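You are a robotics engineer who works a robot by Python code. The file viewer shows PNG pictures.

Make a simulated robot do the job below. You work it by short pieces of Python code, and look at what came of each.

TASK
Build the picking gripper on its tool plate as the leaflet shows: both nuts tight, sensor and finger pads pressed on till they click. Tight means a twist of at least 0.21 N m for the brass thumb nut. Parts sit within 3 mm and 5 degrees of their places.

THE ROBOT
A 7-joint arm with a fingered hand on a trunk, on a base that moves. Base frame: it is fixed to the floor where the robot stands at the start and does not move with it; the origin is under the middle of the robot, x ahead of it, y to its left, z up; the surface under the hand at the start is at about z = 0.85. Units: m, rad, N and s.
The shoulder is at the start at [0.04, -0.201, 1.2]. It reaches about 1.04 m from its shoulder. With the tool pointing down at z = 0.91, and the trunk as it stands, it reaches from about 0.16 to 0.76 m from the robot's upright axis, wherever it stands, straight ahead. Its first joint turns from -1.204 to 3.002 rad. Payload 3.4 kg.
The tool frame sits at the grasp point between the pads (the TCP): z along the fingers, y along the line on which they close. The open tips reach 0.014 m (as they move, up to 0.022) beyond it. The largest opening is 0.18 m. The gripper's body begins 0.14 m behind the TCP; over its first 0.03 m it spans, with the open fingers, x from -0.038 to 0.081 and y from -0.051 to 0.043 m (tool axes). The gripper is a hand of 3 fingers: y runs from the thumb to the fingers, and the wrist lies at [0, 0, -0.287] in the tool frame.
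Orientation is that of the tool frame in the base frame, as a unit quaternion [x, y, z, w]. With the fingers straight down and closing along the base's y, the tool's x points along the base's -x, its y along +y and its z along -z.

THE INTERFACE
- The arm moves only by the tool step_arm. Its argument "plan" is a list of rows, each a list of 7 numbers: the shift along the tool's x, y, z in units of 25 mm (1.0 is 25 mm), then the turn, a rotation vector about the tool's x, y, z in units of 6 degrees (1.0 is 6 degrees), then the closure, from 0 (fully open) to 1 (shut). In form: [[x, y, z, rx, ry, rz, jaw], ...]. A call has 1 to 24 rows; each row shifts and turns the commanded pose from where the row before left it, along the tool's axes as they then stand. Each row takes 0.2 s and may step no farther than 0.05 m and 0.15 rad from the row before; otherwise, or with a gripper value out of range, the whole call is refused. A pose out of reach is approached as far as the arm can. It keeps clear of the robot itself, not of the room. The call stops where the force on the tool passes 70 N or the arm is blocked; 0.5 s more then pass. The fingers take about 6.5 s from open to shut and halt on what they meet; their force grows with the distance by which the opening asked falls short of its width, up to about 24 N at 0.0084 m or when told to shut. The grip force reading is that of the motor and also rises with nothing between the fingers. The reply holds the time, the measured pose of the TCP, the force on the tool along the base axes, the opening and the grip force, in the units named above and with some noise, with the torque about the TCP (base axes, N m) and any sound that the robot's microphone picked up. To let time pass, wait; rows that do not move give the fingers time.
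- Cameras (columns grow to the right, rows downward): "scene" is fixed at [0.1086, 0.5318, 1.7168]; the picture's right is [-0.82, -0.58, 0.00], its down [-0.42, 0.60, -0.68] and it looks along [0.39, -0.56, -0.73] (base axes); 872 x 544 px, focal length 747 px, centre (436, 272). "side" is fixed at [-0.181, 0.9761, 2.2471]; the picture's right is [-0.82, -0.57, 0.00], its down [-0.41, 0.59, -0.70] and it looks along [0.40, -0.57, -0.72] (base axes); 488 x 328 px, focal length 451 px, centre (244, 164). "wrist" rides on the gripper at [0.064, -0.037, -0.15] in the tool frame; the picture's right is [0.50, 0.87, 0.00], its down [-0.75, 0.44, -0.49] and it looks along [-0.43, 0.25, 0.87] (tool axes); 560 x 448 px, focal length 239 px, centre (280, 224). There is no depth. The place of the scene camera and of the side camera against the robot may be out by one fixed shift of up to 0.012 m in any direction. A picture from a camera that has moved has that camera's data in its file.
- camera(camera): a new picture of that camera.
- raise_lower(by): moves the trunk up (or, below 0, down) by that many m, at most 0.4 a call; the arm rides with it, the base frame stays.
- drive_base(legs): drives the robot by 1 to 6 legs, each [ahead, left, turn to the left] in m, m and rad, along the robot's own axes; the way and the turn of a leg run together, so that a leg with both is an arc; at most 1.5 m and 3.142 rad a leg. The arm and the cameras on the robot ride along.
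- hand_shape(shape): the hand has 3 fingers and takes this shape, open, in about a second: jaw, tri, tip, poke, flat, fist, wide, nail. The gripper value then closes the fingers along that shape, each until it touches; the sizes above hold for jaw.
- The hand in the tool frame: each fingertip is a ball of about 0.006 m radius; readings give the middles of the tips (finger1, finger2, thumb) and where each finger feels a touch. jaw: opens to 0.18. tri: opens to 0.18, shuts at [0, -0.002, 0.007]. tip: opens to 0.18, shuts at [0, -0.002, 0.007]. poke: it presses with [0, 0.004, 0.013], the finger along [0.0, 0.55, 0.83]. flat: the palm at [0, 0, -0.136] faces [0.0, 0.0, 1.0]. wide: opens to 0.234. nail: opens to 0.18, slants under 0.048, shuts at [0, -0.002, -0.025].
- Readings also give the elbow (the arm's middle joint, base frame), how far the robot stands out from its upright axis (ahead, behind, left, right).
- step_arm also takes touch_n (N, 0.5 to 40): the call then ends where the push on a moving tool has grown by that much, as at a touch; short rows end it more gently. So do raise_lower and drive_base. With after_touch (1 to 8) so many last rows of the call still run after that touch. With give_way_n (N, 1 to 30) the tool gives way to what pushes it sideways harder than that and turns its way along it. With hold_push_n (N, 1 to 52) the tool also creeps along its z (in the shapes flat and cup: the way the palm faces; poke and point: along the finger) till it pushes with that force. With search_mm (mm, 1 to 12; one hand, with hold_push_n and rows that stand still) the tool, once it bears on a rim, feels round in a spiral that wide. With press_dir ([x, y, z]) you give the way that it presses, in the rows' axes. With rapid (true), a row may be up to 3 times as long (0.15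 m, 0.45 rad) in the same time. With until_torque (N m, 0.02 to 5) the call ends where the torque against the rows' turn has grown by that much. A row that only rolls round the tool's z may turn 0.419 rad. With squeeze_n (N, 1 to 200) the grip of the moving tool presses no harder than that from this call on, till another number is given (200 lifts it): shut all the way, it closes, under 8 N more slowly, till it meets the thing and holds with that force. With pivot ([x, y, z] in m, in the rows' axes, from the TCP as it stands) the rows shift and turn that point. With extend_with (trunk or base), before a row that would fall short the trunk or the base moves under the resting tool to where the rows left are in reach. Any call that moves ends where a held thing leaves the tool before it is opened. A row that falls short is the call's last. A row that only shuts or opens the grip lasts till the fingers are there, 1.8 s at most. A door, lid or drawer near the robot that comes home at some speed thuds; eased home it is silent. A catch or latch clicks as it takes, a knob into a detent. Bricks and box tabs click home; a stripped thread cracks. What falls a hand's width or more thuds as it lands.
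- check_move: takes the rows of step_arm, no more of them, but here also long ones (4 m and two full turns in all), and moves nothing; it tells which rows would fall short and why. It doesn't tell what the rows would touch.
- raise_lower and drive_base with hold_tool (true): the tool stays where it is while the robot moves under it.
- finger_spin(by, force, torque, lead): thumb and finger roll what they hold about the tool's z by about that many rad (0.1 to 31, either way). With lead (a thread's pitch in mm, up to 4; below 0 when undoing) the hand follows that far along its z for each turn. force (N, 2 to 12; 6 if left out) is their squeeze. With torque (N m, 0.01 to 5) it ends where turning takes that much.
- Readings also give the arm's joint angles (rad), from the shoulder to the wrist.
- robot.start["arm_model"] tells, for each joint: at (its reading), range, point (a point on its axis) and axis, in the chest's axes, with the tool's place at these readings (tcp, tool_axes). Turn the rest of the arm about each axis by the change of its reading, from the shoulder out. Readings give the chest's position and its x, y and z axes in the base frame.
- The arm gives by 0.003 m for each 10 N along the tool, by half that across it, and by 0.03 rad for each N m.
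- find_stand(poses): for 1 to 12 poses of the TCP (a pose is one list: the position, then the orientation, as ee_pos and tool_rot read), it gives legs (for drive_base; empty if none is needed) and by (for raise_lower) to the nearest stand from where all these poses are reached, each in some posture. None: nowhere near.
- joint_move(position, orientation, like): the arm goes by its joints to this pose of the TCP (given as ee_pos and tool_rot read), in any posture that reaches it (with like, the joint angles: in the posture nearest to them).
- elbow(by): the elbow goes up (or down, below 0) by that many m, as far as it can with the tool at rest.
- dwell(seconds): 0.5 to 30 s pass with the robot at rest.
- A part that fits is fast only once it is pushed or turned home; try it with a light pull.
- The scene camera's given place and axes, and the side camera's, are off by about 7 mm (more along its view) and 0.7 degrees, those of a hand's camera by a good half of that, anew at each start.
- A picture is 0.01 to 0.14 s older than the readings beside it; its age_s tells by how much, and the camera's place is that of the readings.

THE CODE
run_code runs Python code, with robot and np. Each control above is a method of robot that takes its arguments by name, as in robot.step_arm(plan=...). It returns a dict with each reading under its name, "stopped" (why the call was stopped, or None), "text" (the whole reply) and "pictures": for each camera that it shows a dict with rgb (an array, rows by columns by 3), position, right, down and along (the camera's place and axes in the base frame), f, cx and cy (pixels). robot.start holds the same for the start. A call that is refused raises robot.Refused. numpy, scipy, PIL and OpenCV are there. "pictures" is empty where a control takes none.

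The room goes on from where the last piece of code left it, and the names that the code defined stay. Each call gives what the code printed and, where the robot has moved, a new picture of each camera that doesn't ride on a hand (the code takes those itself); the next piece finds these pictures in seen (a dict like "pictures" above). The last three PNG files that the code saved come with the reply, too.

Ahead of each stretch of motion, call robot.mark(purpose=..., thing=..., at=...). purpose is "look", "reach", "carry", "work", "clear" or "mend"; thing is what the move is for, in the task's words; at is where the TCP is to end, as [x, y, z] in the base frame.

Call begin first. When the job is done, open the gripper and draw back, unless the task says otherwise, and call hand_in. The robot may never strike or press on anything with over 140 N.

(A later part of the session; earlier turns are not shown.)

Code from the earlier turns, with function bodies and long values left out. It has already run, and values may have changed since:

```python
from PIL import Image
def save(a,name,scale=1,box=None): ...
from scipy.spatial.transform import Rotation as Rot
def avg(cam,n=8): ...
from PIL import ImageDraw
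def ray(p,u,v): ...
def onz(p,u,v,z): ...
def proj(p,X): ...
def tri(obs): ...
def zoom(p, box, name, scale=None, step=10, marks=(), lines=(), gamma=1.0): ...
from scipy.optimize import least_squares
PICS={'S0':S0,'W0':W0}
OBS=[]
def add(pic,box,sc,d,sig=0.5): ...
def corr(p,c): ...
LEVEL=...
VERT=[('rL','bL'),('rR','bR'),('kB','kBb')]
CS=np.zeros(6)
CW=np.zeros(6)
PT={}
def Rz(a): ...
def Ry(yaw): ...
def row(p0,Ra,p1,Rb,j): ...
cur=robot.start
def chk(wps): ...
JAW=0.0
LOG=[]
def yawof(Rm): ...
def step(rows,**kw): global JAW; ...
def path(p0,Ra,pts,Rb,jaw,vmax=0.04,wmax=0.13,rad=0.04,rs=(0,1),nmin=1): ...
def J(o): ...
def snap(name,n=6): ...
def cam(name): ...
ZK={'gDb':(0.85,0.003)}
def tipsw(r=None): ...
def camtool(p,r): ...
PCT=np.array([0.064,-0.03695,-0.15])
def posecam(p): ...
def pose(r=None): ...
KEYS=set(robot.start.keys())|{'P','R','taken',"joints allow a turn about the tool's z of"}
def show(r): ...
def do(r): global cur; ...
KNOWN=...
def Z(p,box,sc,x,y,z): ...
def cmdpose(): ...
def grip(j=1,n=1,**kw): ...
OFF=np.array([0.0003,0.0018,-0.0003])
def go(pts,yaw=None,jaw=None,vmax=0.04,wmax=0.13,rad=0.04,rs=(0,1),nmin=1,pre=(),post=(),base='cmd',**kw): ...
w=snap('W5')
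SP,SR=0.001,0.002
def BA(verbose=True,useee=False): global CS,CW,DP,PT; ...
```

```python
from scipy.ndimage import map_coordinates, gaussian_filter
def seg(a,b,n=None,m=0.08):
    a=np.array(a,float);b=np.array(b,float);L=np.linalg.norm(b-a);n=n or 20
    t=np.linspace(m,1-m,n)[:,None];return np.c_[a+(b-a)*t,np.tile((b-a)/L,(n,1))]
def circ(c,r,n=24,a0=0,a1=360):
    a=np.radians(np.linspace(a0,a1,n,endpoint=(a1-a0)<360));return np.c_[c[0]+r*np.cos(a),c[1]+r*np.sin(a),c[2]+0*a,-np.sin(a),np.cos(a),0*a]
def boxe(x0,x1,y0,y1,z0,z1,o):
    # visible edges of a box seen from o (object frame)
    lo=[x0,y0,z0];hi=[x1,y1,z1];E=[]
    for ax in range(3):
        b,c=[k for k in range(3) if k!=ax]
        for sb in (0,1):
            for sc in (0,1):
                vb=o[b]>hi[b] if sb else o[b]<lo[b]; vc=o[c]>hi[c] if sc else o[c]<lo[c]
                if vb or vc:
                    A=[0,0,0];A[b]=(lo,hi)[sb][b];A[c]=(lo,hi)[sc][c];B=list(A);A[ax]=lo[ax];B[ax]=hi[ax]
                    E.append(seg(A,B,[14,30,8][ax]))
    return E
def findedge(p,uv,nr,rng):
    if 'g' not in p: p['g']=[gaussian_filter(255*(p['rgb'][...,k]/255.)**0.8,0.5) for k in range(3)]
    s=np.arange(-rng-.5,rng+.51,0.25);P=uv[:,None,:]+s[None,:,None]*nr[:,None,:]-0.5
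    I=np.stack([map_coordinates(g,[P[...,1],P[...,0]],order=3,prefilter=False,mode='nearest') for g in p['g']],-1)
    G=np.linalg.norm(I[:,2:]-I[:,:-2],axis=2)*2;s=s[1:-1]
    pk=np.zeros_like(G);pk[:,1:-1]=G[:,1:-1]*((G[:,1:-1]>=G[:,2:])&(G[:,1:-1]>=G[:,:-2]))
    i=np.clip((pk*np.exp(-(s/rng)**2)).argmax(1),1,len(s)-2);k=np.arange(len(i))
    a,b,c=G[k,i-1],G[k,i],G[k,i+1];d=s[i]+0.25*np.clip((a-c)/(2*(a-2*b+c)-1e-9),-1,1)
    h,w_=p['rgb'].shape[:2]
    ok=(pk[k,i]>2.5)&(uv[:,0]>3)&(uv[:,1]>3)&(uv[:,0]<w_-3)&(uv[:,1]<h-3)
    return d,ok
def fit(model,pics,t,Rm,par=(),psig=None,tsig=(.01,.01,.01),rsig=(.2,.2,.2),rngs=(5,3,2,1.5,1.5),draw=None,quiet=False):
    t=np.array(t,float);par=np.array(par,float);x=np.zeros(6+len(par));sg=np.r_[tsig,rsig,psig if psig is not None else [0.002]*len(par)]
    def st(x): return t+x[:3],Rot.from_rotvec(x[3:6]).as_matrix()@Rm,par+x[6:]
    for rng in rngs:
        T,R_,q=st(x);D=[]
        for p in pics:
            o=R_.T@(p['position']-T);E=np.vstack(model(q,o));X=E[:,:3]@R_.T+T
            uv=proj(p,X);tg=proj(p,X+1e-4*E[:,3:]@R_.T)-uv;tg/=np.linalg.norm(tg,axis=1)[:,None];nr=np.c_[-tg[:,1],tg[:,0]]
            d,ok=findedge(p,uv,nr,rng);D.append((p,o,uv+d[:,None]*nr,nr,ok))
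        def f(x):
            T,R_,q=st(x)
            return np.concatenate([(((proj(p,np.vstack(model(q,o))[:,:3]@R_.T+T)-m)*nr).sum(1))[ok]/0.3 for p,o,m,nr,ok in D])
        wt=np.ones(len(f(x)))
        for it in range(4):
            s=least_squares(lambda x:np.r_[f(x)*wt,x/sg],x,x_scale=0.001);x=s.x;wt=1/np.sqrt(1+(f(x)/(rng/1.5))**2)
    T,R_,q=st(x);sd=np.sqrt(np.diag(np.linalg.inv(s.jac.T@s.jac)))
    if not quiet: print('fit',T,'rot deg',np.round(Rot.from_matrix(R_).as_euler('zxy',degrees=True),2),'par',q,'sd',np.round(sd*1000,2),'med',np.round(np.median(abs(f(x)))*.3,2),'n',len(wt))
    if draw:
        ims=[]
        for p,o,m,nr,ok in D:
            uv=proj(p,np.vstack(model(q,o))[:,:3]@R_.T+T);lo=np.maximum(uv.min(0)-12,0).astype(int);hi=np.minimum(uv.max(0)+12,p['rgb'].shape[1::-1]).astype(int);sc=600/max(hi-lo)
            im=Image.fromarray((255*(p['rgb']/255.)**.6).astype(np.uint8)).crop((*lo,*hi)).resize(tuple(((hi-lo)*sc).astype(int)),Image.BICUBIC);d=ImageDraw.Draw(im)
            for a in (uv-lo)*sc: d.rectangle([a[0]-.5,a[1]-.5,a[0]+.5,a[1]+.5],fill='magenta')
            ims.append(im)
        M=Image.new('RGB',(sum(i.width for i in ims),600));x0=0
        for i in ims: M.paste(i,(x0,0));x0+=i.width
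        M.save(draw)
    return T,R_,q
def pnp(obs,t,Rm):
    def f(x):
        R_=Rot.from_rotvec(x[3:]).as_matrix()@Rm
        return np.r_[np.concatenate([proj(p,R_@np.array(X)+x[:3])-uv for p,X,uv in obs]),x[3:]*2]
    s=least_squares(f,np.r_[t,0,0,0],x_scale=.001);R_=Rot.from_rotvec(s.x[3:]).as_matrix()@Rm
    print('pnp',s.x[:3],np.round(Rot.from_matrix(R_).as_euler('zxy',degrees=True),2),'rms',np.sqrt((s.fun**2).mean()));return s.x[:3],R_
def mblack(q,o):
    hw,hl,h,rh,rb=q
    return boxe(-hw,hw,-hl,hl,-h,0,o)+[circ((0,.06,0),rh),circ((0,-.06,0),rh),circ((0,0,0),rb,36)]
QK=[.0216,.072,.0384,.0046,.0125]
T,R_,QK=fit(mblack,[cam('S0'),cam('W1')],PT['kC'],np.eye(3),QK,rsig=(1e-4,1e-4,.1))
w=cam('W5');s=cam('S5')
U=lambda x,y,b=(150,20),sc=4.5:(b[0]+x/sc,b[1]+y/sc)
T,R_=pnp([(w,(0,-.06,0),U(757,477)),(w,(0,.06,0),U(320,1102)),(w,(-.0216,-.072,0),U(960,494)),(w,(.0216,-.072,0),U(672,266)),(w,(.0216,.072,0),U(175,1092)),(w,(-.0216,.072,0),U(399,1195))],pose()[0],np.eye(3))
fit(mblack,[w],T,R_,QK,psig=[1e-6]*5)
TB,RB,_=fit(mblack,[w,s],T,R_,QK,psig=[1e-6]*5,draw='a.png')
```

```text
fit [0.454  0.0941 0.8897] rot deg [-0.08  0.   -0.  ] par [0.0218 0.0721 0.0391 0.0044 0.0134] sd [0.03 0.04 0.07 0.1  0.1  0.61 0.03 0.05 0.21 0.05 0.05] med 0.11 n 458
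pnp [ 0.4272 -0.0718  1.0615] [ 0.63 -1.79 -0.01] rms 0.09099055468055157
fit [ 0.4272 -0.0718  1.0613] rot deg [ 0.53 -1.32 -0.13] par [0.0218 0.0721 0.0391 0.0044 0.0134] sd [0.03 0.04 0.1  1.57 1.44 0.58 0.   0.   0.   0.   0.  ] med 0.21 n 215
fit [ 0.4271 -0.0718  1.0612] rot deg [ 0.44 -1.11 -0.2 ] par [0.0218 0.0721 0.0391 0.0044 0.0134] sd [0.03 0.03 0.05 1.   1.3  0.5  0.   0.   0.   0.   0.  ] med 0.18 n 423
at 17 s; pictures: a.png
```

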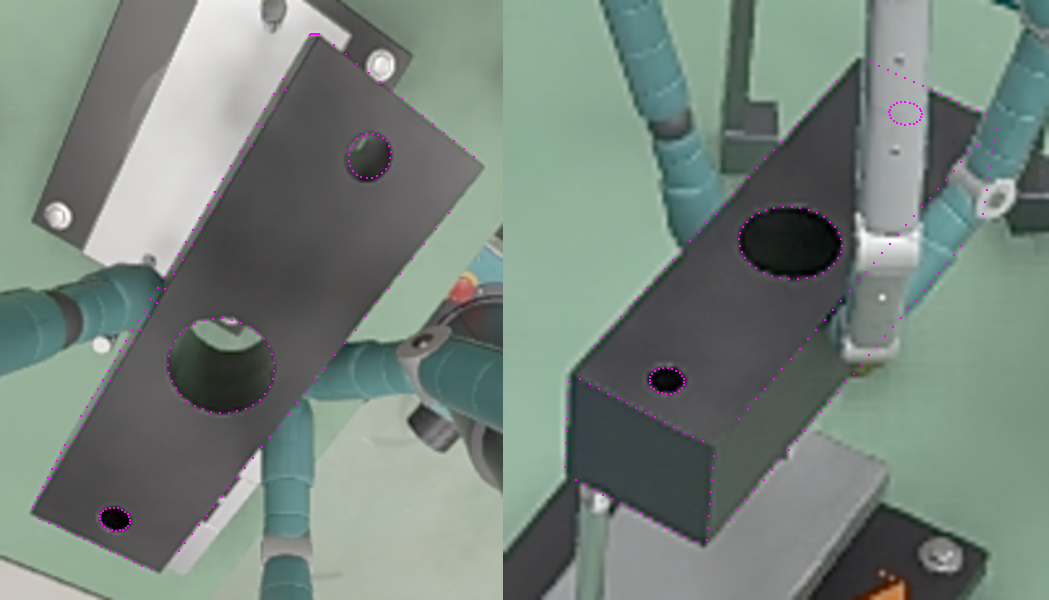

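```python
def mbase(q,o):
    hw,hl,bw,bl,bz=q
    E=[seg((s*hw,-hl,0),(s*hw,hl,0),30) for s in(-1,1)]+[seg((-hw,s*hl,0),(hw,s*hl,0),16) for s in(-1,1)]
    E+=[seg((s*bw,-bl,bz),(s*bw,bl,bz),30) for s in(-1,1)]+[seg((-bw,s*bl,bz),(bw,s*bl,bz),30) for s in(-1,1)]
    return E
A0=(PT['rL']+PT['rR'])/2;AY=np.degrees(np.arctan2(*((PT['rL']-PT['rR'])[:2]*[-1,1])));print(A0,AY)
for xy in [(332,74),(922,438),(610,868),(68,592)]: print(Rz(-AY)@(Z(cam('W0'),(270,75),7,*xy,0.861)-A0))
TA,RA,QA=fit(mbase,[cam(k) for k in['S0','W0','W1','W5']],[A0[0],A0[1],.8917],Rz(AY),[.0312,.0745,.0635,.083,-.031],rsig=(1e-4,1e-4,.1),rngs=(3,2,1.5,1.5))
for k in ['S0','W0','W1','W5']: fit(mbase,[cam(k)],TA,RA,QA,psig=[1e-6]*5,tsig=(.001,.001,.001),rsig=(1e-4,1e-4,.002),rngs=(3,2,1.5,1.5))
def truepose(k): return posecam(corr(PICS[k],DP.get(k,np.zeros(6))))
def moveobj(T,R_,Tg,Rg,via=(),**kw):
    # shift the commanded pose by the rigid motion that takes the held thing from (T,R_) to (Tg,Rg)
    pc,Rc=cmdpose();p=pose()[0];dR=Rg@R_.T
    pg=np.array(Tg)+dR@(p-T)+(pc-OFF-p)
    return go([pg+np.array(v) for v in via]+[pg],dR@Rc,**kw)
moveobj(TB,RB,[A0[0],A0[1],1.0378],Rz(AY),via=[(0,0,0.012)],vmax=0.015,rad=0.012)
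w=snap('W6');s=snap('S6')
T,R_,_=fit(mblack,[w],[A0[0],A0[1],1.0378],Rz(AY),QK,psig=[1e-6]*5,draw='a.png')
fit(mblack,[s],T,R_,QK,psig=[1e-6]*5,tsig=(.01,.01,.0001))
fit(mbase,[w],TA,RA,QA,psig=[1e-6]*5,tsig=(.001,.001,.001),rsig=(1e-4,1e-4,.002),rngs=(3,2,1.5,1.5),draw='b.png')
```

```text
[ 0.4578 -0.0859  0.9949] 3.0297164624669985
[-0.0642 -0.0845 -0.1339]
[-0.064   0.0839 -0.1339]
[ 0.0639  0.0844 -0.1339]
[ 0.0639 -0.0846 -0.1339]
fit [ 0.4576 -0.0859  0.8907] rot deg [ 3.01 -0.    0.  ] par [ 0.0311  0.0735  0.0645  0.0837 -0.0287] sd [0.03 0.03 0.11 0.1  0.1  0.62 0.04 0.04 0.05 0.05 0.16] med 0.25 n 593
fit [ 0.457  -0.0851  0.8916] rot deg [ 2.98 -0.    0.  ] par [ 0.0311  0.0735  0.0645  0.0837 -0.0287] sd [0.23 0.37 0.54 0.1  0.1  1.14 0.   0.   0.   0.   0.  ] med 0.21 n 171
fit [ 0.4578 -0.0859  0.8915] rot deg [2.9 0.  0. ] par [ 0.0311  0.0735  0.0645  0.0837 -0.0287] sd [0.05 0.11 0.27 0.1  0.1  0.96 0.   0.   0.   0.   0.  ] med 0.13 n 200
fit [ 0.4578 -0.0861  0.8911] rot deg [ 3.01 -0.    0.  ] par [ 0.0311  0.0735  0.0645  0.0837 -0.0287] sd [0.11 0.07 0.37 0.1  0.1  1.09 0.   0.   0.   0.   0.  ] med 0.11 n 79
fit [ 0.4573 -0.0858  0.8917] rot deg [ 3.08  0.   -0.  ] par [ 0.0311  0.0735  0.0645  0.0837 -0.0287] sd [0.06 0.05 0.25 0.1  0.1  0.97 0.   0.   0.   0.   0.  ] med 0.25 n 141
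t 18.6 pos [ 0.4423 -0.0902  1.0313] yaw 96.36 z [-0.0038  0.0191] F [-0.7, -0.8, -6.9] T [-0.03, 0.13, 0.01] open 0.0458 grip 24.5 stop None
   tips [[0.0031, 0.0111, 0.0035], [-0.0106, 0.0097, 0.0039], [-0.0006, -0.0391, 0.0059]] q [1.78, 0.709, -1.429, 1.894, -1.384, 1.74, 1.1] ee- [ 0.7  2.3 -0.4]
    touch : [[0.0028, 0.0085, 0.0053], [-0.011, 0.0065, 0.0053], [0.0004, -0.0357, 0.0061]]
   err mm [-0.5092 -0.3013  0.2147]
fit [ 0.4563 -0.0867  1.0378] rot deg [2.9  0.04 0.22] par [0.0218 0.0721 0.0391 0.0044 0.0134] sd [0.03 0.04 0.09 1.51 1.41 0.58 0.   0.   0.   0.   0.  ] med 0.22 n 216
fit [ 0.4573 -0.0857  1.0378] rot deg [2.71 0.13 0.46] par [0.0218 0.0721 0.0391 0.0044 0.0134] sd [0.08 0.11 0.1  1.64 3.16 1.25 0.   0.   0.   0.   0.  ] med 0.14 n 220
fit [ 0.4562 -0.0879  0.8933] rot deg [ 2.99 -0.   -0.  ] par [ 0.0311  0.0735  0.0645  0.0837 -0.0287] sd [0.06 0.06 0.31 0.1  0.1  0.91 0.   0.   0.   0.   0.  ] med 0.21 n 114
at 19 s; pictures: scene, side, a.png, b.png
```

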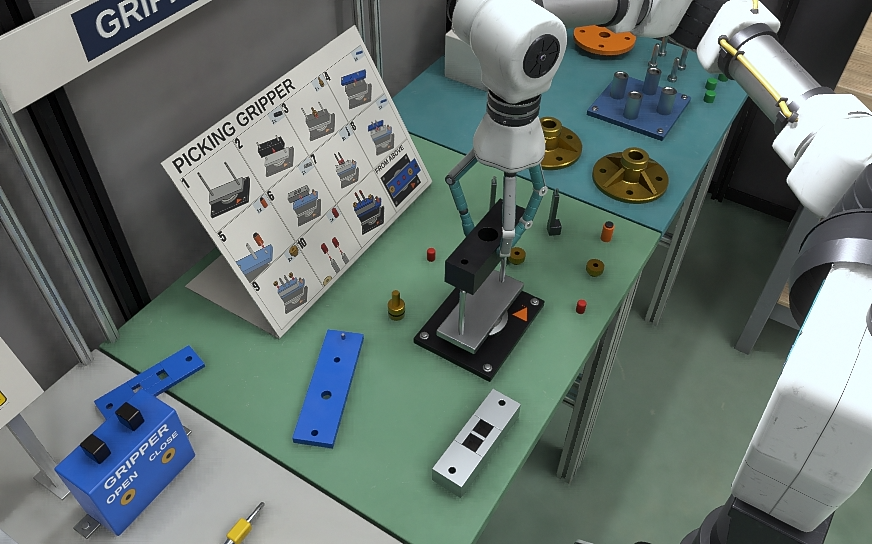

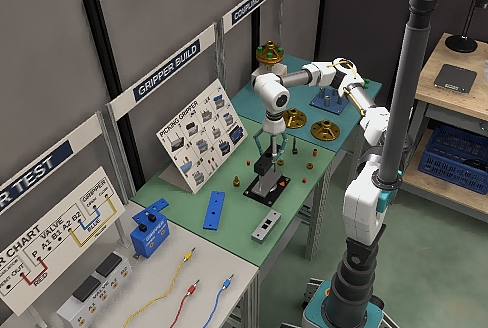

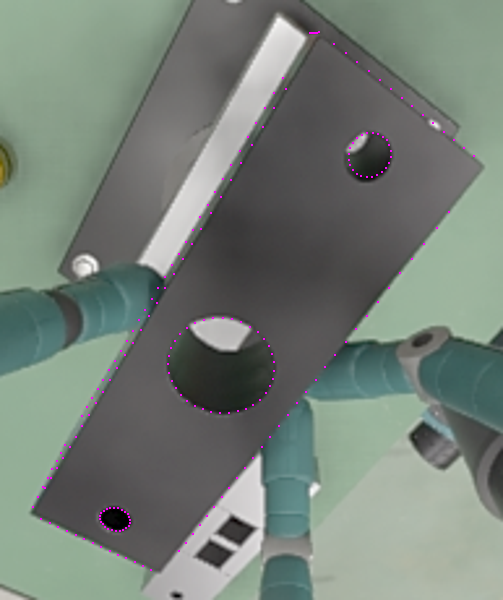

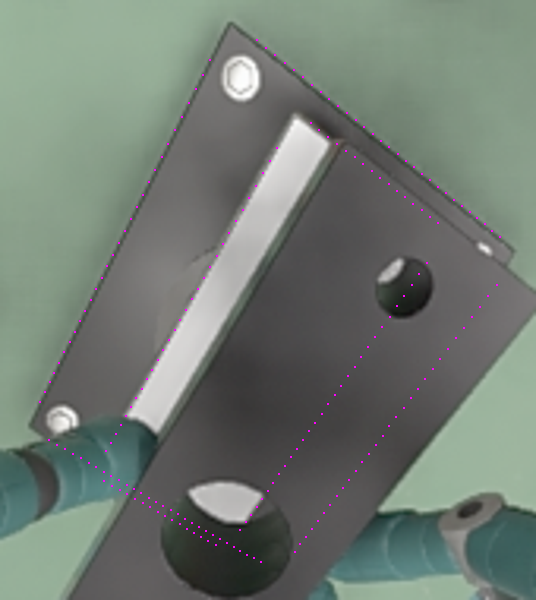

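```python
def rel(d,**kw):
    p=cmdpose()[0]-OFF
    return go(p+np.array(d),**kw)
def down(d,per=0.005,jaw=None,dxy=(0,0),post=(),**kw):
    n=min(int(np.ceil(abs(d)/per)),24-len(post));Rc=cmdpose()[1]
    v=Rc.T@np.array([dxy[0],dxy[1],-d])/n/0.025
    return step([list(v)+[0,0,0,JAW if jaw is None else jaw]]*n+list(post),**kw)
r=down(0.111,touch_n=4)
```

```text
t 20.3 pos [ 0.4439 -0.0871  1.0148] yaw 96.71 z [-0.0058  0.0211] F [0.8, -0.7, -3.8] T [-0.05, 0.06, 0.0] open 0.0458 grip 24.2 stop stopped in row 6: the force on the tool changed by as much as was asked; the commanded pose now lies on the row's line, as far along as the tool got
   tips [[0.0031, 0.0111, 0.0035], [-0.0106, 0.0097, 0.0039], [-0.0006, -0.0391, 0.0059]] q [1.752, 0.71, -1.438, 1.901, -1.408, 1.721, 1.093] ee- [-0.9 -0.2  0.1]
    touch : [[0.0044, 0.0081, 0.0053], [-0.0107, 0.0073, 0.0048], [-0.0004, -0.0372, 0.0055]]
    stopped in row 6 : the force on the tool changed by as much as was asked; the commanded pose now lies on the row's line, as far along as the tool got
at 20 s; pictures: scene, side
```

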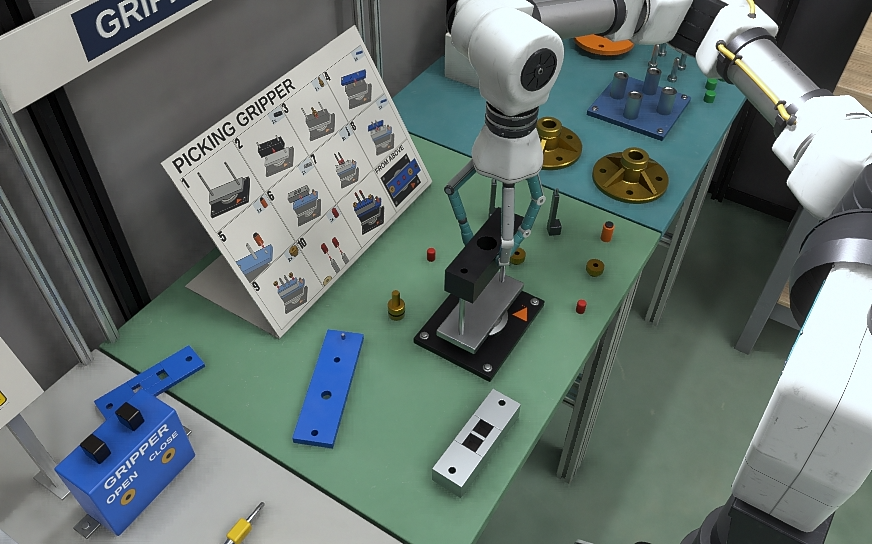

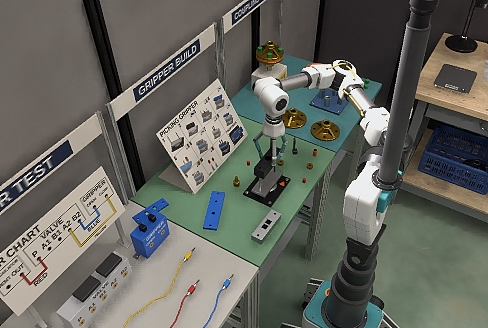

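```python
w=snap('W7');s=snap('S7')
T,R_,_=fit(mblack,[w],[A0[0],A0[1],1.0213],Rz(AY),QK,psig=[1e-6]*5,draw='a.png')
fit(mblack,[s],T,R_,QK,psig=[1e-6]*5,tsig=(.01,.01,.0001))
fit(mbase,[w],TA,RA,QA,psig=[1e-6]*5,tsig=(.001,.001,.001),rsig=(1e-4,1e-4,.002),rngs=(3,2,1.5,1.5))
print(cmdpose()[0],cur['ee_pos'])
```

```text
fit [ 0.4591 -0.0857  1.0254] rot deg [ 4.18 -1.43 -0.85] par [0.0218 0.0721 0.0391 0.0044 0.0134] sd [0.04 0.04 0.1  1.67 2.72 0.76 0.   0.   0.   0.   0.  ] med 0.4 n 183
fit [ 0.4558 -0.082   1.0254] rot deg [3.57 0.42 0.35] par [0.0218 0.0721 0.0391 0.0044 0.0134] sd [0.08 0.11 0.1  1.64 3.17 1.24 0.   0.   0.   0.   0.  ] med 0.19 n 222
fit [ 0.4579 -0.0852  0.8921] rot deg [ 2.96  0.   -0.  ] par [ 0.0311  0.0735  0.0645  0.0837 -0.0287] sd [0.06 0.05 0.32 0.1  0.1  0.9  0.   0.   0.   0.   0.  ] med 0.25 n 123
[ 0.4432 -0.0882  1.0137] [0.443, -0.0873, 1.0149]
at 20 s; pictures: scene, side, a.png
```

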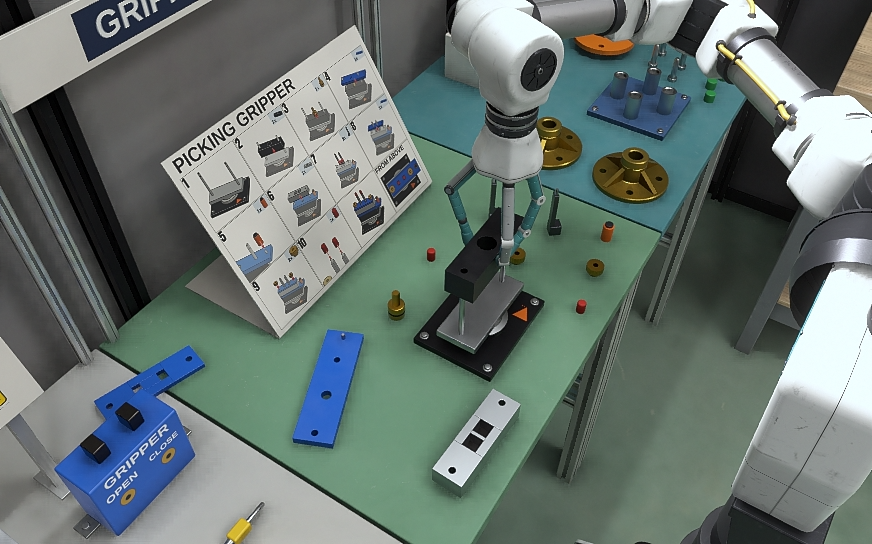

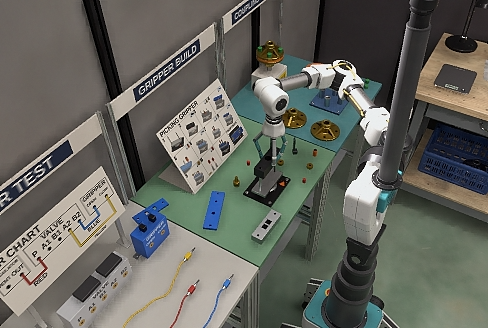

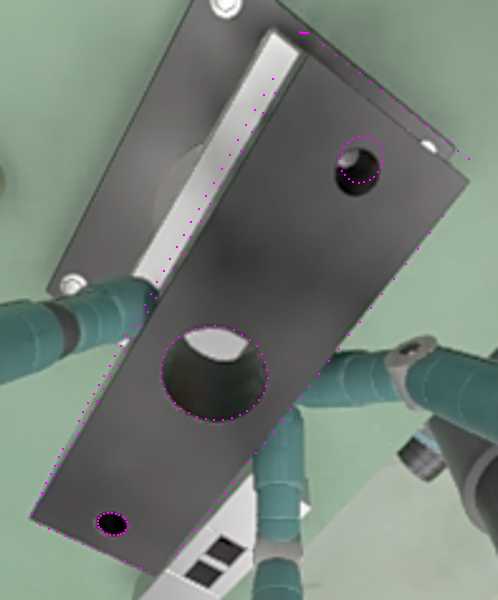

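```python
for r_ in LOG:
    if 'R' in r_: print(np.round(Rot.from_matrix(r_['R']@Rot.from_quat(r_['tool_rot']).as_matrix().T).as_rotvec()*1000,1),end=' ')
print()
OFF=np.zeros(3)
for k,p in PICS.items():
    if k[0]=='W':
        rr=dict(p['r']);rr['P']=np.array(rr['ee_pos']);p['r']=rr;p['position']=rr['P']+rr['R']@PCT
def do(r):
    global cur
    r=dict(r);_,r['R']=posecam(robot.camera(camera='wrist')['pictures']['wrist']);r['P']=np.array(r['ee_pos'])
    cur=r;LOG.append({k:v for k,v in r.items() if k!='pictures'});show(r);return r
def show(r):
    p,Rm=pose(r)
    print('t',r['clock'],'pos',p,'yaw %.2f'%yawof(Rm),'z',Rm[:2,2],'F',r['contact_force'],'T',r['wrist_torque'],'open',r['opening'],'grip',r['grasp_force'],'stop',r['stopped'])
    print('   tips',r['fingertips'],'q',r['joint angles'])
    for k,v in r.items():
        if k not in KEYS and not k.startswith('stopped'): print('   ',k,':',v)
def snap(name,n=6):
    p=avg('wrist' if name[0]=='W' else 'scene',n);p['r']=LOG[-1]
    if name[0]=='W': p['position']=p['r']['P']+p['r']['R']@PCT
    PICS[name]=p;DP.pop(name,None);return cam(name)
do(cur)
t0=tipsw(PICS['W0']['r']);t1=tipsw(PICS['W1']['r'])
KNOWN=[('S0',t0[0],549.6,172.8,np.array([.7,1.5])),('S0',t0[1],438.6,125.6,np.array([.7,1.5])),('S0',t1[2],382.2,328,np.array([.7,1.5])),('S0',t1[0],454.8,334,np.array([.7,1.5])),('S0',t1[1],411,384,np.array([.7,1.5])),
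 ('W1',t1[1],282.2,262,np.array([.6,3])),('W1',(t1[0]+t1[2])/2,282.8,169.3,np.array([.6,2]))]
SP=0.0005
BA()
A0=(PT['rL']+PT['rR'])/2;AY=np.degrees(np.arctan2(*((PT['rL']-PT['rR'])[:2]*[-1,1])));print(A0,AY)
TA,RA,QA=fit(mbase,[cam(k) for k in['S0','W0','W1','W5']],[A0[0],A0[1],.8917],Rz(AY),QA,rsig=(1e-4,1e-4,.1),rngs=(3,2,1.5,1.5))
def fitbase(w,**kw):
    T,R_,_=fit(mbase,[w],TA,RA,QA,psig=[1e-6]*5,tsig=(.001,.001,.0001),rsig=(1e-4,1e-4,.002),rngs=(3,2,1.5,1.5),quiet=True,**kw);print('base seen off by mm',np.round((T-TA)*1000,2));return T-TA
def intool(T,R_,k):
    p,Rm=truepose(k);return Rm.T@(T-p),Rm.T@R_
def fromtool(h,k=None):
    p,Rm=truepose(k) if k else pose();return p+Rm@h[0],Rm@h[1]
T,R_,_=fit(mblack,[cam('W6')],[.457,-.0844,1.0374],Rz(AY),QK,psig=[1e-6]*5);HB=intool(T,R_,'W6');fitbase(cam('W6'))
T,R_,_=fit(mblack,[cam('W7')],*fromtool(HB),QK,psig=[1e-6]*5);fitbase(cam('W7'))
fit(mblack,[cam('S7')],T,R_,QK,psig=[1e-6]*5,tsig=(.01,.01,.0001))
```

```text
[ 0.1  0.1 -1.3] [-3.4 -1.5 -2.7] [-0.7 -0.5  0.8] [-3.5 -2.8  0.6] [-1.7 -5.   1.2] [-3.5  2.5  3.4] [-2.4 -2.7 -1.7] 
t 20.3 pos [ 0.443  -0.0873  1.0149] yaw 96.71 z [-0.0058  0.0211] F [0.8, -0.7, -3.8] T [-0.05, 0.06, 0.0] open 0.0458 grip 24.2 stop stopped in row 6: the force on the tool changed by as much as was asked; the commanded pose now lies on the row's line, as far along as the tool got
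   tips [[0.0031, 0.0111, 0.0035], [-0.0106, 0.0097, 0.0039], [-0.0006, -0.0391, 0.0059]] q [1.752, 0.71, -1.438, 1.901, -1.408, 1.721, 1.093]
    touch : [[0.0044, 0.0081, 0.0053], [-0.0107, 0.0073, 0.0048], [-0.0004, -0.0372, 0.0055]]
cost 25.66423222333919 CS [-0.0071 -0.0023 -0.0071 -0.0008  0.0101 -0.0073]
CW [-0.0023 -0.0017  0.001  -0.0093  0.0042 -0.0008] [0.0005 0.001  0.0014 0.0018 0.0022 0.0027]
S0 rms 0.28 [] 
W0 rms 0.32 [('kA', [-1.0, 0.6])] dTCP [-0.  -0.2  0.1] rot [-0.9 -0.7  1.4] ee [0. 0. 0.]
W1 rms 0.20 [] dTCP [ 0.  -0.2 -0.4] rot [-0.7  0.2 -0.4] ee [0. 0. 0.]
W2 rms 0.17 [] dTCP [0.3 0.4 0.3] rot [ 1.3 -0.7  0.7] ee [0. 0. 0.]
W3 rms 0.20 [] dTCP [-0.2 -0.2  0.1] rot [-0.8  0.4 -0.2] ee [0. 0. 0.]
W5 rms 0.25 [] dTCP [-0.   0.3 -0.1] rot [ 0.2  0.8 -0.9] ee [0. 0. 0.]
bL [ 0.4551 -0.0241  0.8914]; bR [ 0.4616 -0.1442  0.8914]; cA [0.7748 0.2005 0.8576]; cD [0.8065 0.3408 0.8576]; cL [0.7839 0.3333 0.8576]; cR [0.7571 0.2171 0.8576]; finF [ 0.5686 -0.2873  0.9439]; finN [ 0.4716 -0.3208  0.9439]; gA [0.3716 0.0207 0.8794]; gAb [0.3709 0.0206 0.8493]; gB [0.3281 0.0204 0.8795]; gC [0.3261 0.1642 0.8795]; gD [0.3694 0.1649 0.8794]; gDb [0.369  0.1652 0.8506]; gL [0.348  0.1522 0.8795]; gR [0.3498 0.0326 0.8795]; kA [0.476  0.0242 0.8895]; kC [0.4545 0.0957 0.8895]; kCc [0.4328 0.1675 0.8895]; kD [0.476  0.1677 0.8895]; kL [0.4545 0.1557 0.8895]; kR [0.4546 0.0362 0.8895]; lA [0.6299 0.0634 0.8614]; lB [0.5819 0.0397 0.8614]; lC [0.5564 0.1513 0.8614]; lCc [0.5003 0.2039 0.8613]; lD [0.5479 0.2277 0.8614]; lL [0.5298 0.2052 0.8614]; lP [0.6003 0.0628 0.8705]; lR [0.5832 0.0977 0.8614]; nutF [ 0.4824 -0.2285  0.8684]; nutN [ 0.3678 -0.2789  0.8684]; pA [ 0.4926 -0.1564  0.8914]; pB [ 0.4309 -0.1602  0.8914]; pC [ 0.4235 -0.0121  0.8913]; pD [ 0.485  -0.0091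  0.8914]; padF [ 0.597  -0.1524  0.8677]; padN [ 0.3489 -0.1958  0.8677]; pist [ 0.5703 -0.025   0.8997]; rL [ 0.4551 -0.0241  0.9947]; rR [ 0.4616 -0.1442  0.9947]; sA [ 0.5148 -0.1544  0.8638]; sB [ 0.4093 -0.16    0.8638]; sC [ 0.4014 -0.0148  0.8638]; sD [ 0.5075 -0.0091  0.8638]; t1 [ 0.4134 -0.1447  0.8628]; t2 [ 0.3991 -0.1199  0.8628]; t3 [ 0.4249 -0.1183  0.8628]; 
[ 0.4584 -0.0841  0.9947] 3.0787914070939832
fit [ 0.4582 -0.0842  0.8905] rot deg [3.03 0.   0.  ] par [ 0.0312  0.0736  0.0647  0.085  -0.0296] sd [0.03 0.03 0.11 0.1  0.1  0.58 0.04 0.04 0.05 0.04 0.16] med 0.21 n 593
fit [ 0.4575 -0.0846  1.0379] rot deg [ 2.97 -0.    0.25] par [0.0218 0.0721 0.0391 0.0044 0.0134] sd [0.03 0.04 0.09 1.5  1.42 0.58 0.   0.   0.   0.   0.  ] med 0.22 n 216
base seen off by mm [-0.84 -0.64  0.04]
fit [ 0.4577 -0.084   1.0223] rot deg [ 3.48 -0.3   0.52] par [0.0218 0.0721 0.0391 0.0044 0.0134] sd [0.03 0.04 0.1  1.57 1.44 0.59 0.   0.   0.   0.   0.  ] med 0.2 n 209
base seen off by mm [-0.68 -0.37  0.02]
fit [ 0.4579 -0.0826  1.0223] rot deg [3.57 0.14 0.45] par [0.0218 0.0721 0.0391 0.0044 0.0134] sd [0.07 0.11 0.1  1.65 3.   1.21 0.   0.   0.   0.   0.  ] med 0.15 n 224
at 20 s; pictures: none, as the robot has not moved
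```

```python
r=down(0.094,touch_n=9)
```

```text
t 21.4 pos [ 0.4429 -0.0875  1.0147] yaw 96.75 z [-0.0051  0.0216] F [-0.1, -0.1, -2.9] T [0.03, 0.03, 0.01] open 0.0461 grip 23.6 stop stopped in row 3: the force on the tool changed by as much as was asked; the commanded pose now lies on the row's line, as far along as the tool got
   tips [[0.0031, 0.0111, 0.0035], [-0.0106, 0.0097, 0.0039], [-0.0003, -0.0392, 0.0066]] q [1.751, 0.712, -1.436, 1.902, -1.41, 1.723, 1.091]
    touch : [[0.0041, 0.0083, 0.0052], [-0.011, 0.0066, 0.0046], [0.0001, -0.0372, 0.0061]]
at 21 s; pictures: scene, side
```

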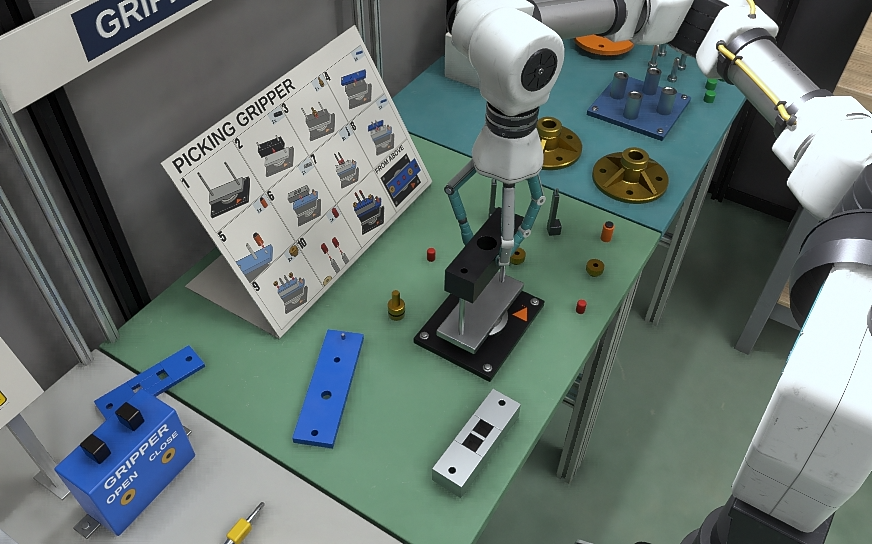

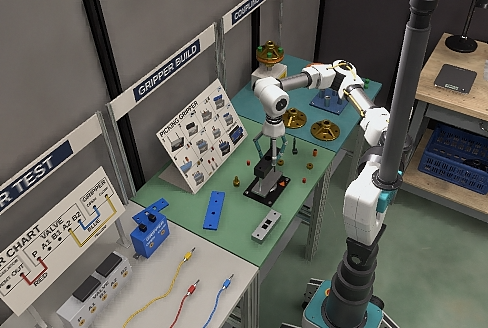

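```python
w=snap('W8',10);s=snap('S8')
T,R_,_=fit(mblack,[w],*fromtool(HB),QK,psig=[1e-6]*5);e=fitbase(w)
fit(mblack,[s],T,R_,QK,psig=[1e-6]*5,tsig=(.01,.01,.0001))
def mont(items,name,H=500):
    ims=[]
    for it in items:
        p,box=it[:2];kw=it[2] if len(it)>2 else {}
        zoom(p,box,'/tmp/_t.png',H/(box[3]-box[1]),**kw);ims.append(Image.open('/tmp/_t.png').copy())
    M=Image.new('RGB',(sum(i.width for i in ims),H));x0=0
    for i in ims: M.paste(i,(x0,0));x0+=i.width
    M.save(name)
C=lambda c,r:np.vstack([circ(c,r,32)[:,:3],circ(c,r,32)[:1,:3]])
dz=lambda p,z:np.array(p)+[0,0,z]
mont([(cam('W1'),(355,0,405,40),dict(lines=[C(PT['rL'],.003),C(dz(PT['rL'],-.012),.004)])),(cam('W5'),(267,55,297,85),dict(lines=[C(PT['rR'],.003),C(dz(PT['rR'],-.012),.004)])),(w,(302,110,334,142),dict(gamma=.5,lines=[C(PT['rR']+e,.003)]))],'a.png')
```

```text
fit [ 0.4579 -0.0841  1.0225] rot deg [ 3.74 -0.59  0.85] par [0.0218 0.0721 0.0391 0.0044 0.0134] sd [0.04 0.04 0.1  1.71 1.75 0.68 0.   0.   0.   0.   0.  ] med 0.25 n 209
base seen off by mm [-0.73 -0.38  0.04]
fit [ 0.4578 -0.0825  1.0225] rot deg [3.59 0.22 0.42] par [0.0218 0.0721 0.0391 0.0044 0.0134] sd [0.07 0.11 0.1  1.65 3.06 1.17 0.   0.   0.   0.   0.  ] med 0.15 n 227
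at 21 s; pictures: _t.png, a.png
```

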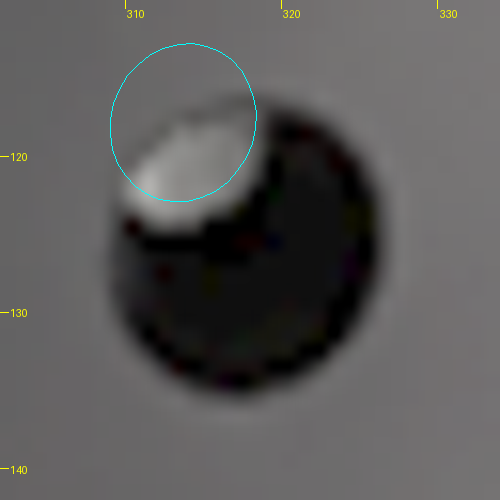

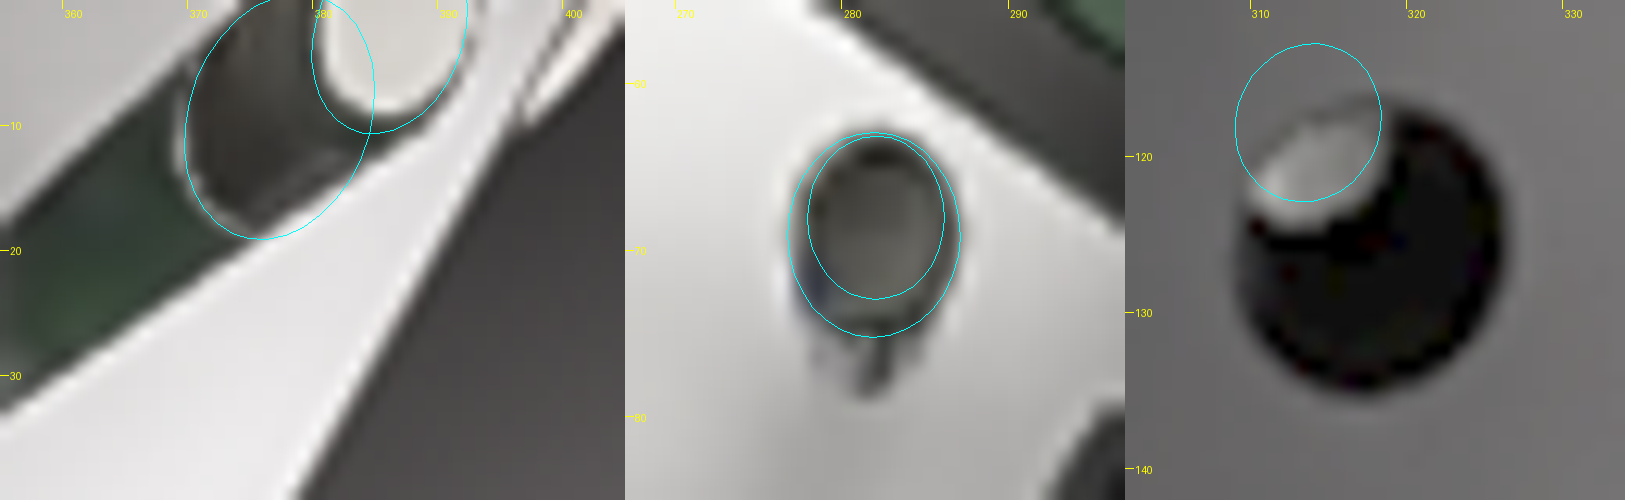

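```python
def zoomim(p,box,scale,step=10,marks=(),lines=(),gamma=1.0):
    a=p['rgb']
    if gamma!=1: a=(255*(a/255.)**gamma).astype(np.uint8)
    box=[int(b) for b in box]
    im=Image.fromarray(a).crop(box); im=im.resize((int(im.width*scale),int(im.height*scale)),Image.BICUBIC);d=ImageDraw.Draw(im)
    for u in range((box[0]//step+1)*step,box[2],step):
        x=(u-box[0])*scale; d.line([x,0,x,8],fill='yellow'); d.text((x+2,8),str(u),fill='yellow')
    for v in range((box[1]//step+1)*step,box[3],step):
        y=(v-box[1])*scale; d.line([0,y,8,y],fill='yellow'); d.text((10,y-5),str(v),fill='yellow')
    for X in marks:
        u,v=proj(p,X) if len(X)==3 else X
        x=(u-box[0])*scale;y=(v-box[1])*scale
        d.line([x-5,y,x+5,y],fill='magenta');d.line([x,y-5,x,y+5],fill='magenta')
    for L in lines:
        q=(proj(p,np.array(L))-box[:2])*scale;d.line([tuple(t) for t in q],fill='cyan')
    return im
def mont(items,name,H=500):
    ims=[zoomim(it[0],it[1],H/(int(it[1][3])-int(it[1][1])),**(it[2] if len(it)>2 else {})) for it in items]
    M=Image.new('RGB',(sum(i.width for i in ims),H));x0=0
    for i in ims: M.paste(i,(x0,0));x0+=i.width
    M.save(name)
def wrows(moves,piv=None,jaw=None):
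    # moves: (dx,dy,dz[,rx,ry,rz deg]) in base axes, turning about piv
    p,Rm=cmdpose();c=np.zeros(3) if piv is None else np.array(piv)-pose()[0];rows=[]
    for m in moves:
        m=list(m)+[0]*(6-len(m));dR=Rot.from_rotvec(np.radians(m[3:6])).as_matrix()
        q=p+m[:3]+c-dR@c;c=dR@c;rows.append(row(p,Rm,q,dR@Rm,JAW if jaw is None else jaw));p,Rm=q,dR@Rm
    return rows
r=step(wrows([(0,-.0003,.001,0,0,-.35),(0,-.0002,0,0,0,-.3)]+[(0,0,-.0047)]*20,T),touch_n=7)
```

```text
t 26.6 pos [ 0.4426 -0.0885  0.9235] yaw 95.90 z [0.0002 0.0218] F [-0.2, 0.0, -4.3] T [0.01, 0.05, 0.01] open 0.0459 grip 24.4 stop stopped in row 22: the force on the tool changed by as much as was asked; the commanded pose now lies on the row's line, as far along as the tool got
   tips [[0.0036, 0.0112, 0.004], [-0.0096, 0.0103, 0.0039], [-0.0003, -0.0392, 0.0066]] q [1.613, 0.731, -1.504, 1.944, -1.564, 1.607, 1.11]
    touch : [[0.0041, 0.007, 0.0056], [-0.0098, 0.0069, 0.0045], [-0.0005, -0.0369, 0.0062]]
at 27 s; pictures: scene, side
```

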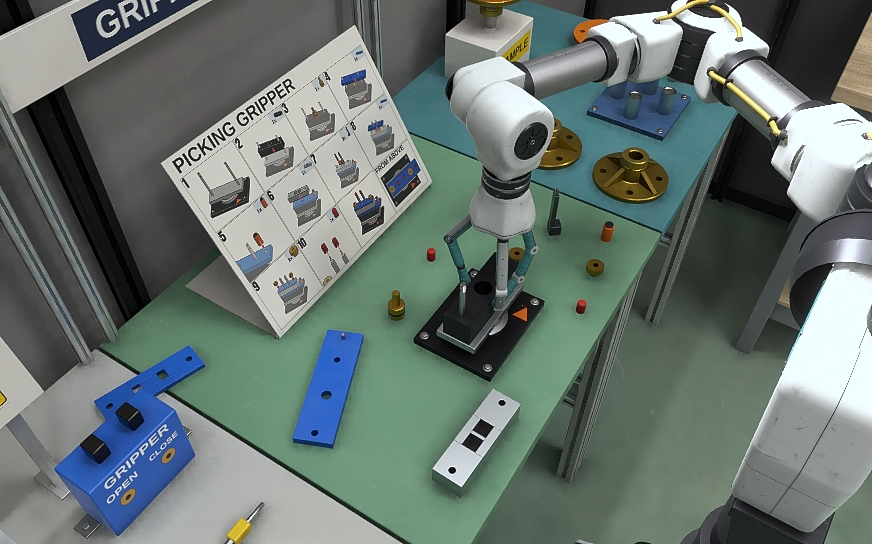

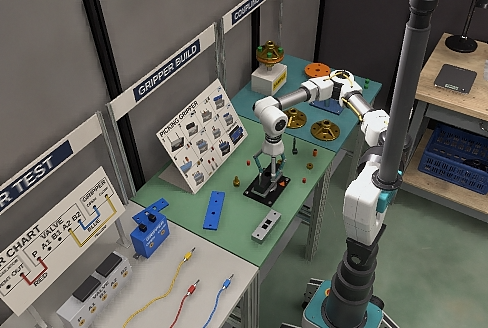

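```python
w=snap('W9')
T,R_,_=fit(mblack,[w],*fromtool(HB),QK,psig=[1e-6]*5);e=fitbase(w)
s=cam('S0')
print('leaflet',onz(s,279.5,338,.85),onz(s,432.5,181,.85),tri([(s,160.5,163),(cam('W0'),336,436)]))
robot.mark(purpose='clear',thing='black cylinder block',at=[0.443,-0.088,1.03])
grip(J(0.075))
robot.mark(purpose='reach',thing='brass piston',at=[0.5703,-0.025,0.901])
go([[None,None,1.035],[0.5703,-0.025,1.035],[0.5703,-0.025,0.95]],90,lambda u:J(0.075) if u<0.2 else J(0.035),vmax=0.03,rad=0.05)
w=snap('W10');s=snap('S10')
mont([(w,(220,110,340,230),dict(marks=[PT['pist']],lines=[C(PT['pist'],.006),C(dz(PT['pist'],-.025),.013)])),(cam('W9'),(150,90,400,320),dict(gamma=.6,step=20,lines=[C(PT['rR'],.003),C(PT['rL'],.003)]))],'a.png',720)
```

```text
fit [ 0.4575 -0.0854  0.9306] rot deg [2.83 0.01 2.21] par [0.0218 0.0721 0.0391 0.0044 0.0134] sd [0.03 0.04 0.11 2.05 1.54 0.53 0.   0.   0.   0.   0.  ] med 0.24 n 198
base seen off by mm [-0.9  -0.86 -0.25]
leaflet [0.6834 0.111  0.85  ] [ 0.708  -0.3119  0.85  ] (array([0.83  , 0.1215, 1.1143]), [array([-0. , -0.1]), array([ 0. , -0.1])])
t 28.2 pos [ 0.4429 -0.0876  0.9248] yaw 95.86 z [-0.0027  0.0214] F [-1.3, 0.6, -0.1] T [0.02, -0.01, 0.01] open 0.0791 grip 0.0 stop None
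   tips [[0.0369, 0.022, 0.0069], [-0.0378, 0.0218, 0.0065], [0.0002, -0.0492, 0.007]] q [1.611, 0.733, -1.504, 1.946, -1.562, 1.606, 1.11]
    mean force : [0.02, 0.03, -0.94]
t 31.3 pos [ 0.5697 -0.0239  0.9508] yaw 90.31 z [0.0011 0.0019] F [-0.5, 0.1, -1.3] T [-0.01, -0.01, 0.05] open 0.036 grip 0.2 stop None
   tips [[0.0207, 0.012, 0.0075], [-0.0209, 0.0118, 0.0076], [0.0007, -0.0243, 0.0067]] q [1.672, 0.443, -1.515, 1.436, -1.552, 1.642, 0.99]
   err mm [-0.6  1.1  0.8]
at 31 s; pictures: scene, side, a.png
```

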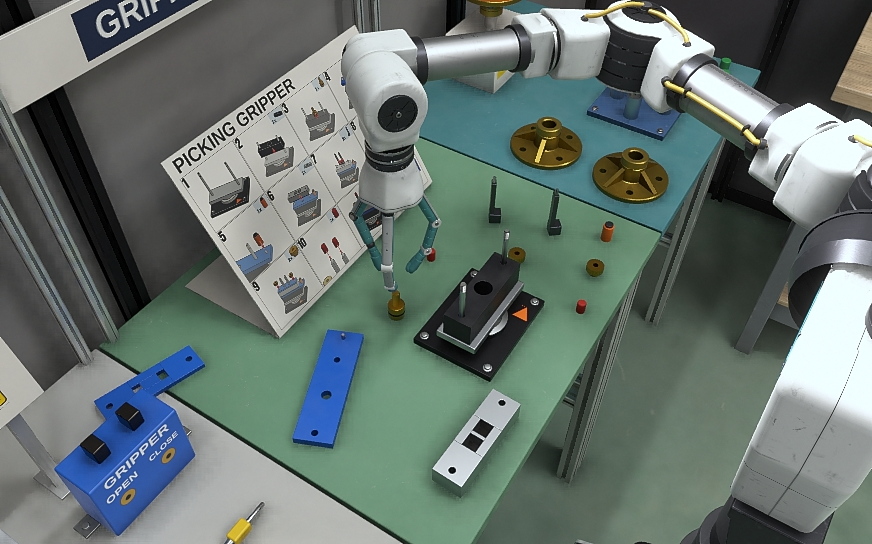

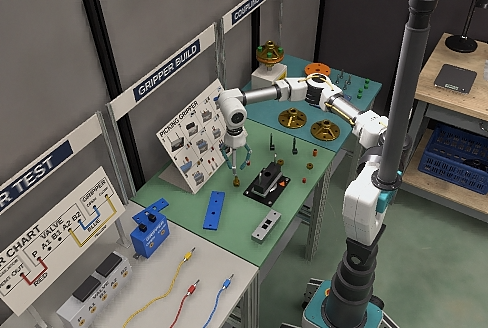

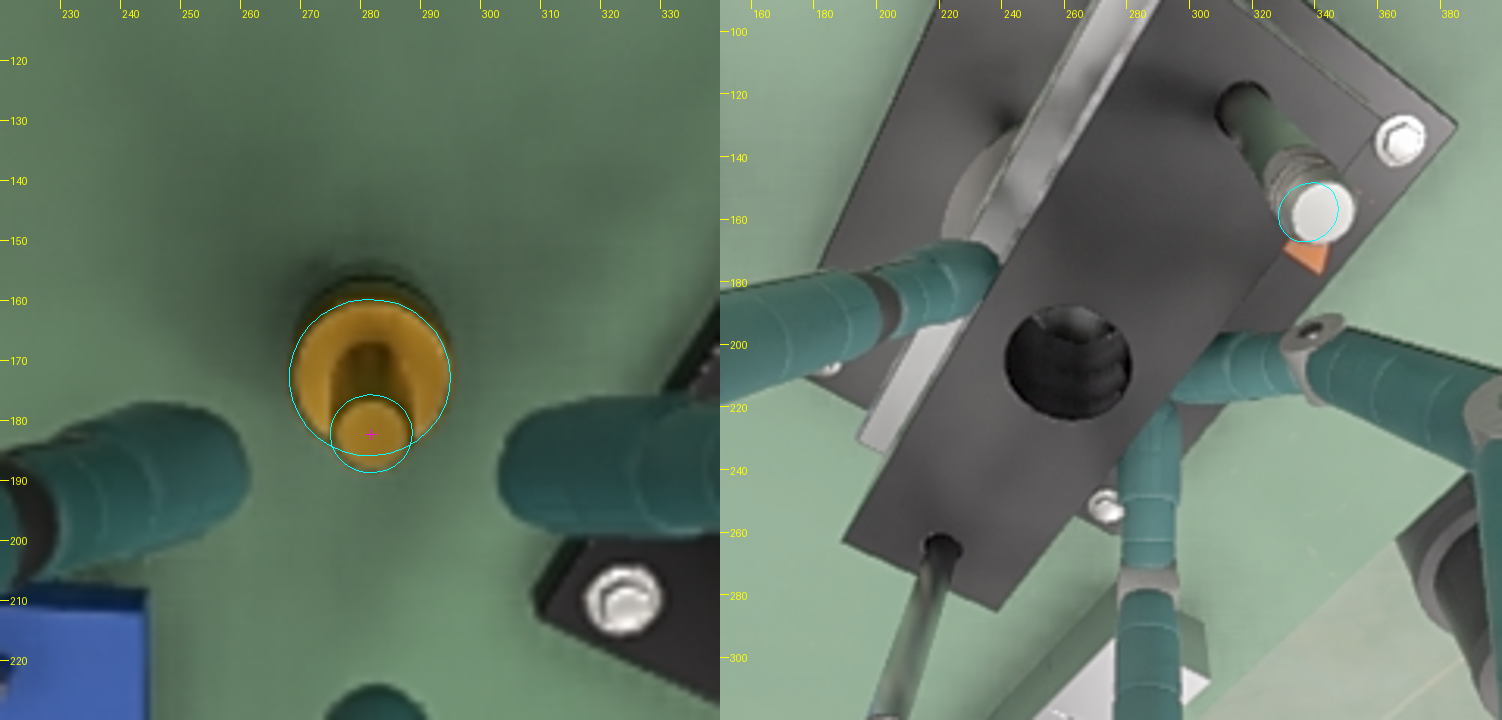

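```python
go([0.5703,-0.0252,0.9005],90,J(0.028),vmax=0.018)
w=snap('W11')
def mpist(q,o):
    rb,rr,h1=q
    return [circ((0,0,0),rr,24),circ((0,0,-h1),rb,48)]
zoom(w,(230,150,330,250),'a.png',7,lines=[C(PT['pist'],.006),C(dz(PT['pist'],-.025),.013)],marks=list(tipsw()))
```

```text
t 32.7 pos [ 0.5692 -0.0259  0.9013] yaw 89.81 z [-0.001   0.0044] F [-0.7, 0.1, -1.2] T [-0.03, -0.02, -0.02] open 0.0275 grip 0.1 stop None
   tips [[0.0166, 0.0101, 0.0071], [-0.0179, 0.0092, 0.0065], [0.0004, -0.0195, 0.0071]] q [1.606, 0.45, -1.543, 1.443, -1.602, 1.578, 0.997]
   err mm [-1.1 -0.7  0.8]
at 33 s; pictures: scene, side, a.png
```

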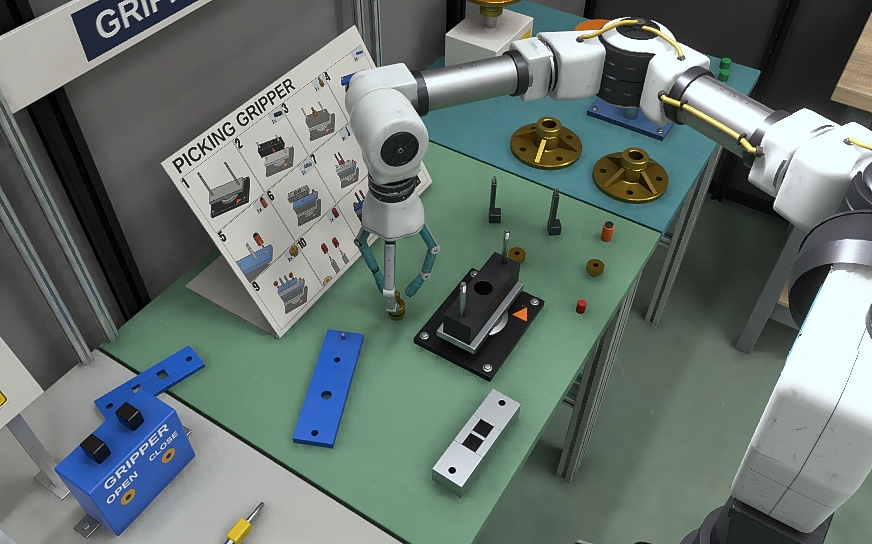

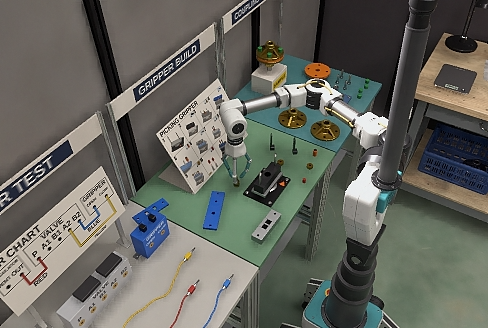

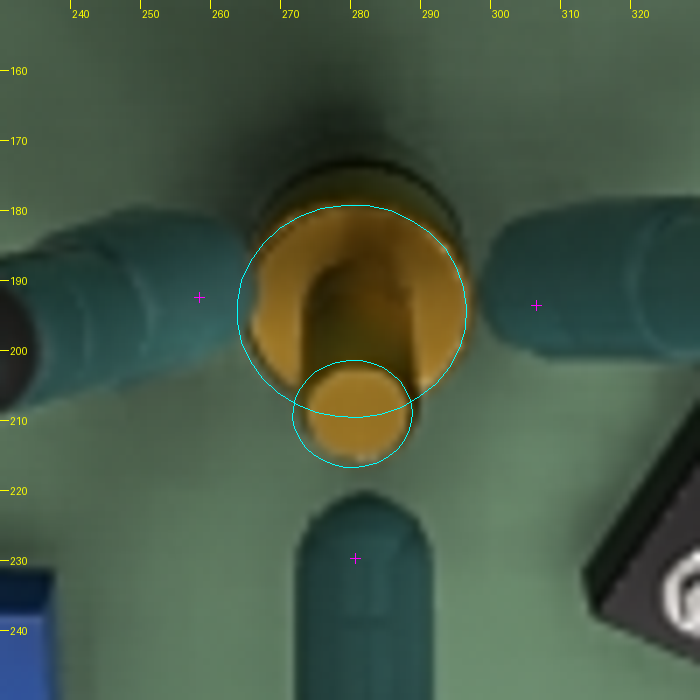

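```python
r=grip(1,2,squeeze_n=10)
w=snap('W12');s=snap('S12')
mont([(w,(230,150,330,250),dict(lines=[C(PT['pist'],.006),C(dz(PT['pist'],-.025),.013)],marks=list(tipsw()))),(s,(365,270,425,330),dict(gamma=.7))],'a.png',600)
```

```text
t 34.3 pos [ 0.5698 -0.0249  0.901 ] yaw 89.70 z [-0.0008  0.0023] F [0.1, 0.0, -0.3] T [0.0, 0.0, 0.0] open 0.0094 grip 10.4 stop None
   tips [[0.0093, 0.0058, 0.0072], [-0.0093, 0.0058, 0.0068], [0.0001, -0.0073, 0.0064]] q [1.604, 0.449, -1.545, 1.443, -1.602, 1.578, 0.998]
    mean force : [0.32, 0.0, -0.06]
    touch : [[0.0048, 0.0041, 0.0071], [-0.0048, 0.0034, 0.0073], [0.0002, -0.0048, 0.0074]]
at 34 s; pictures: scene, side, a.png
```

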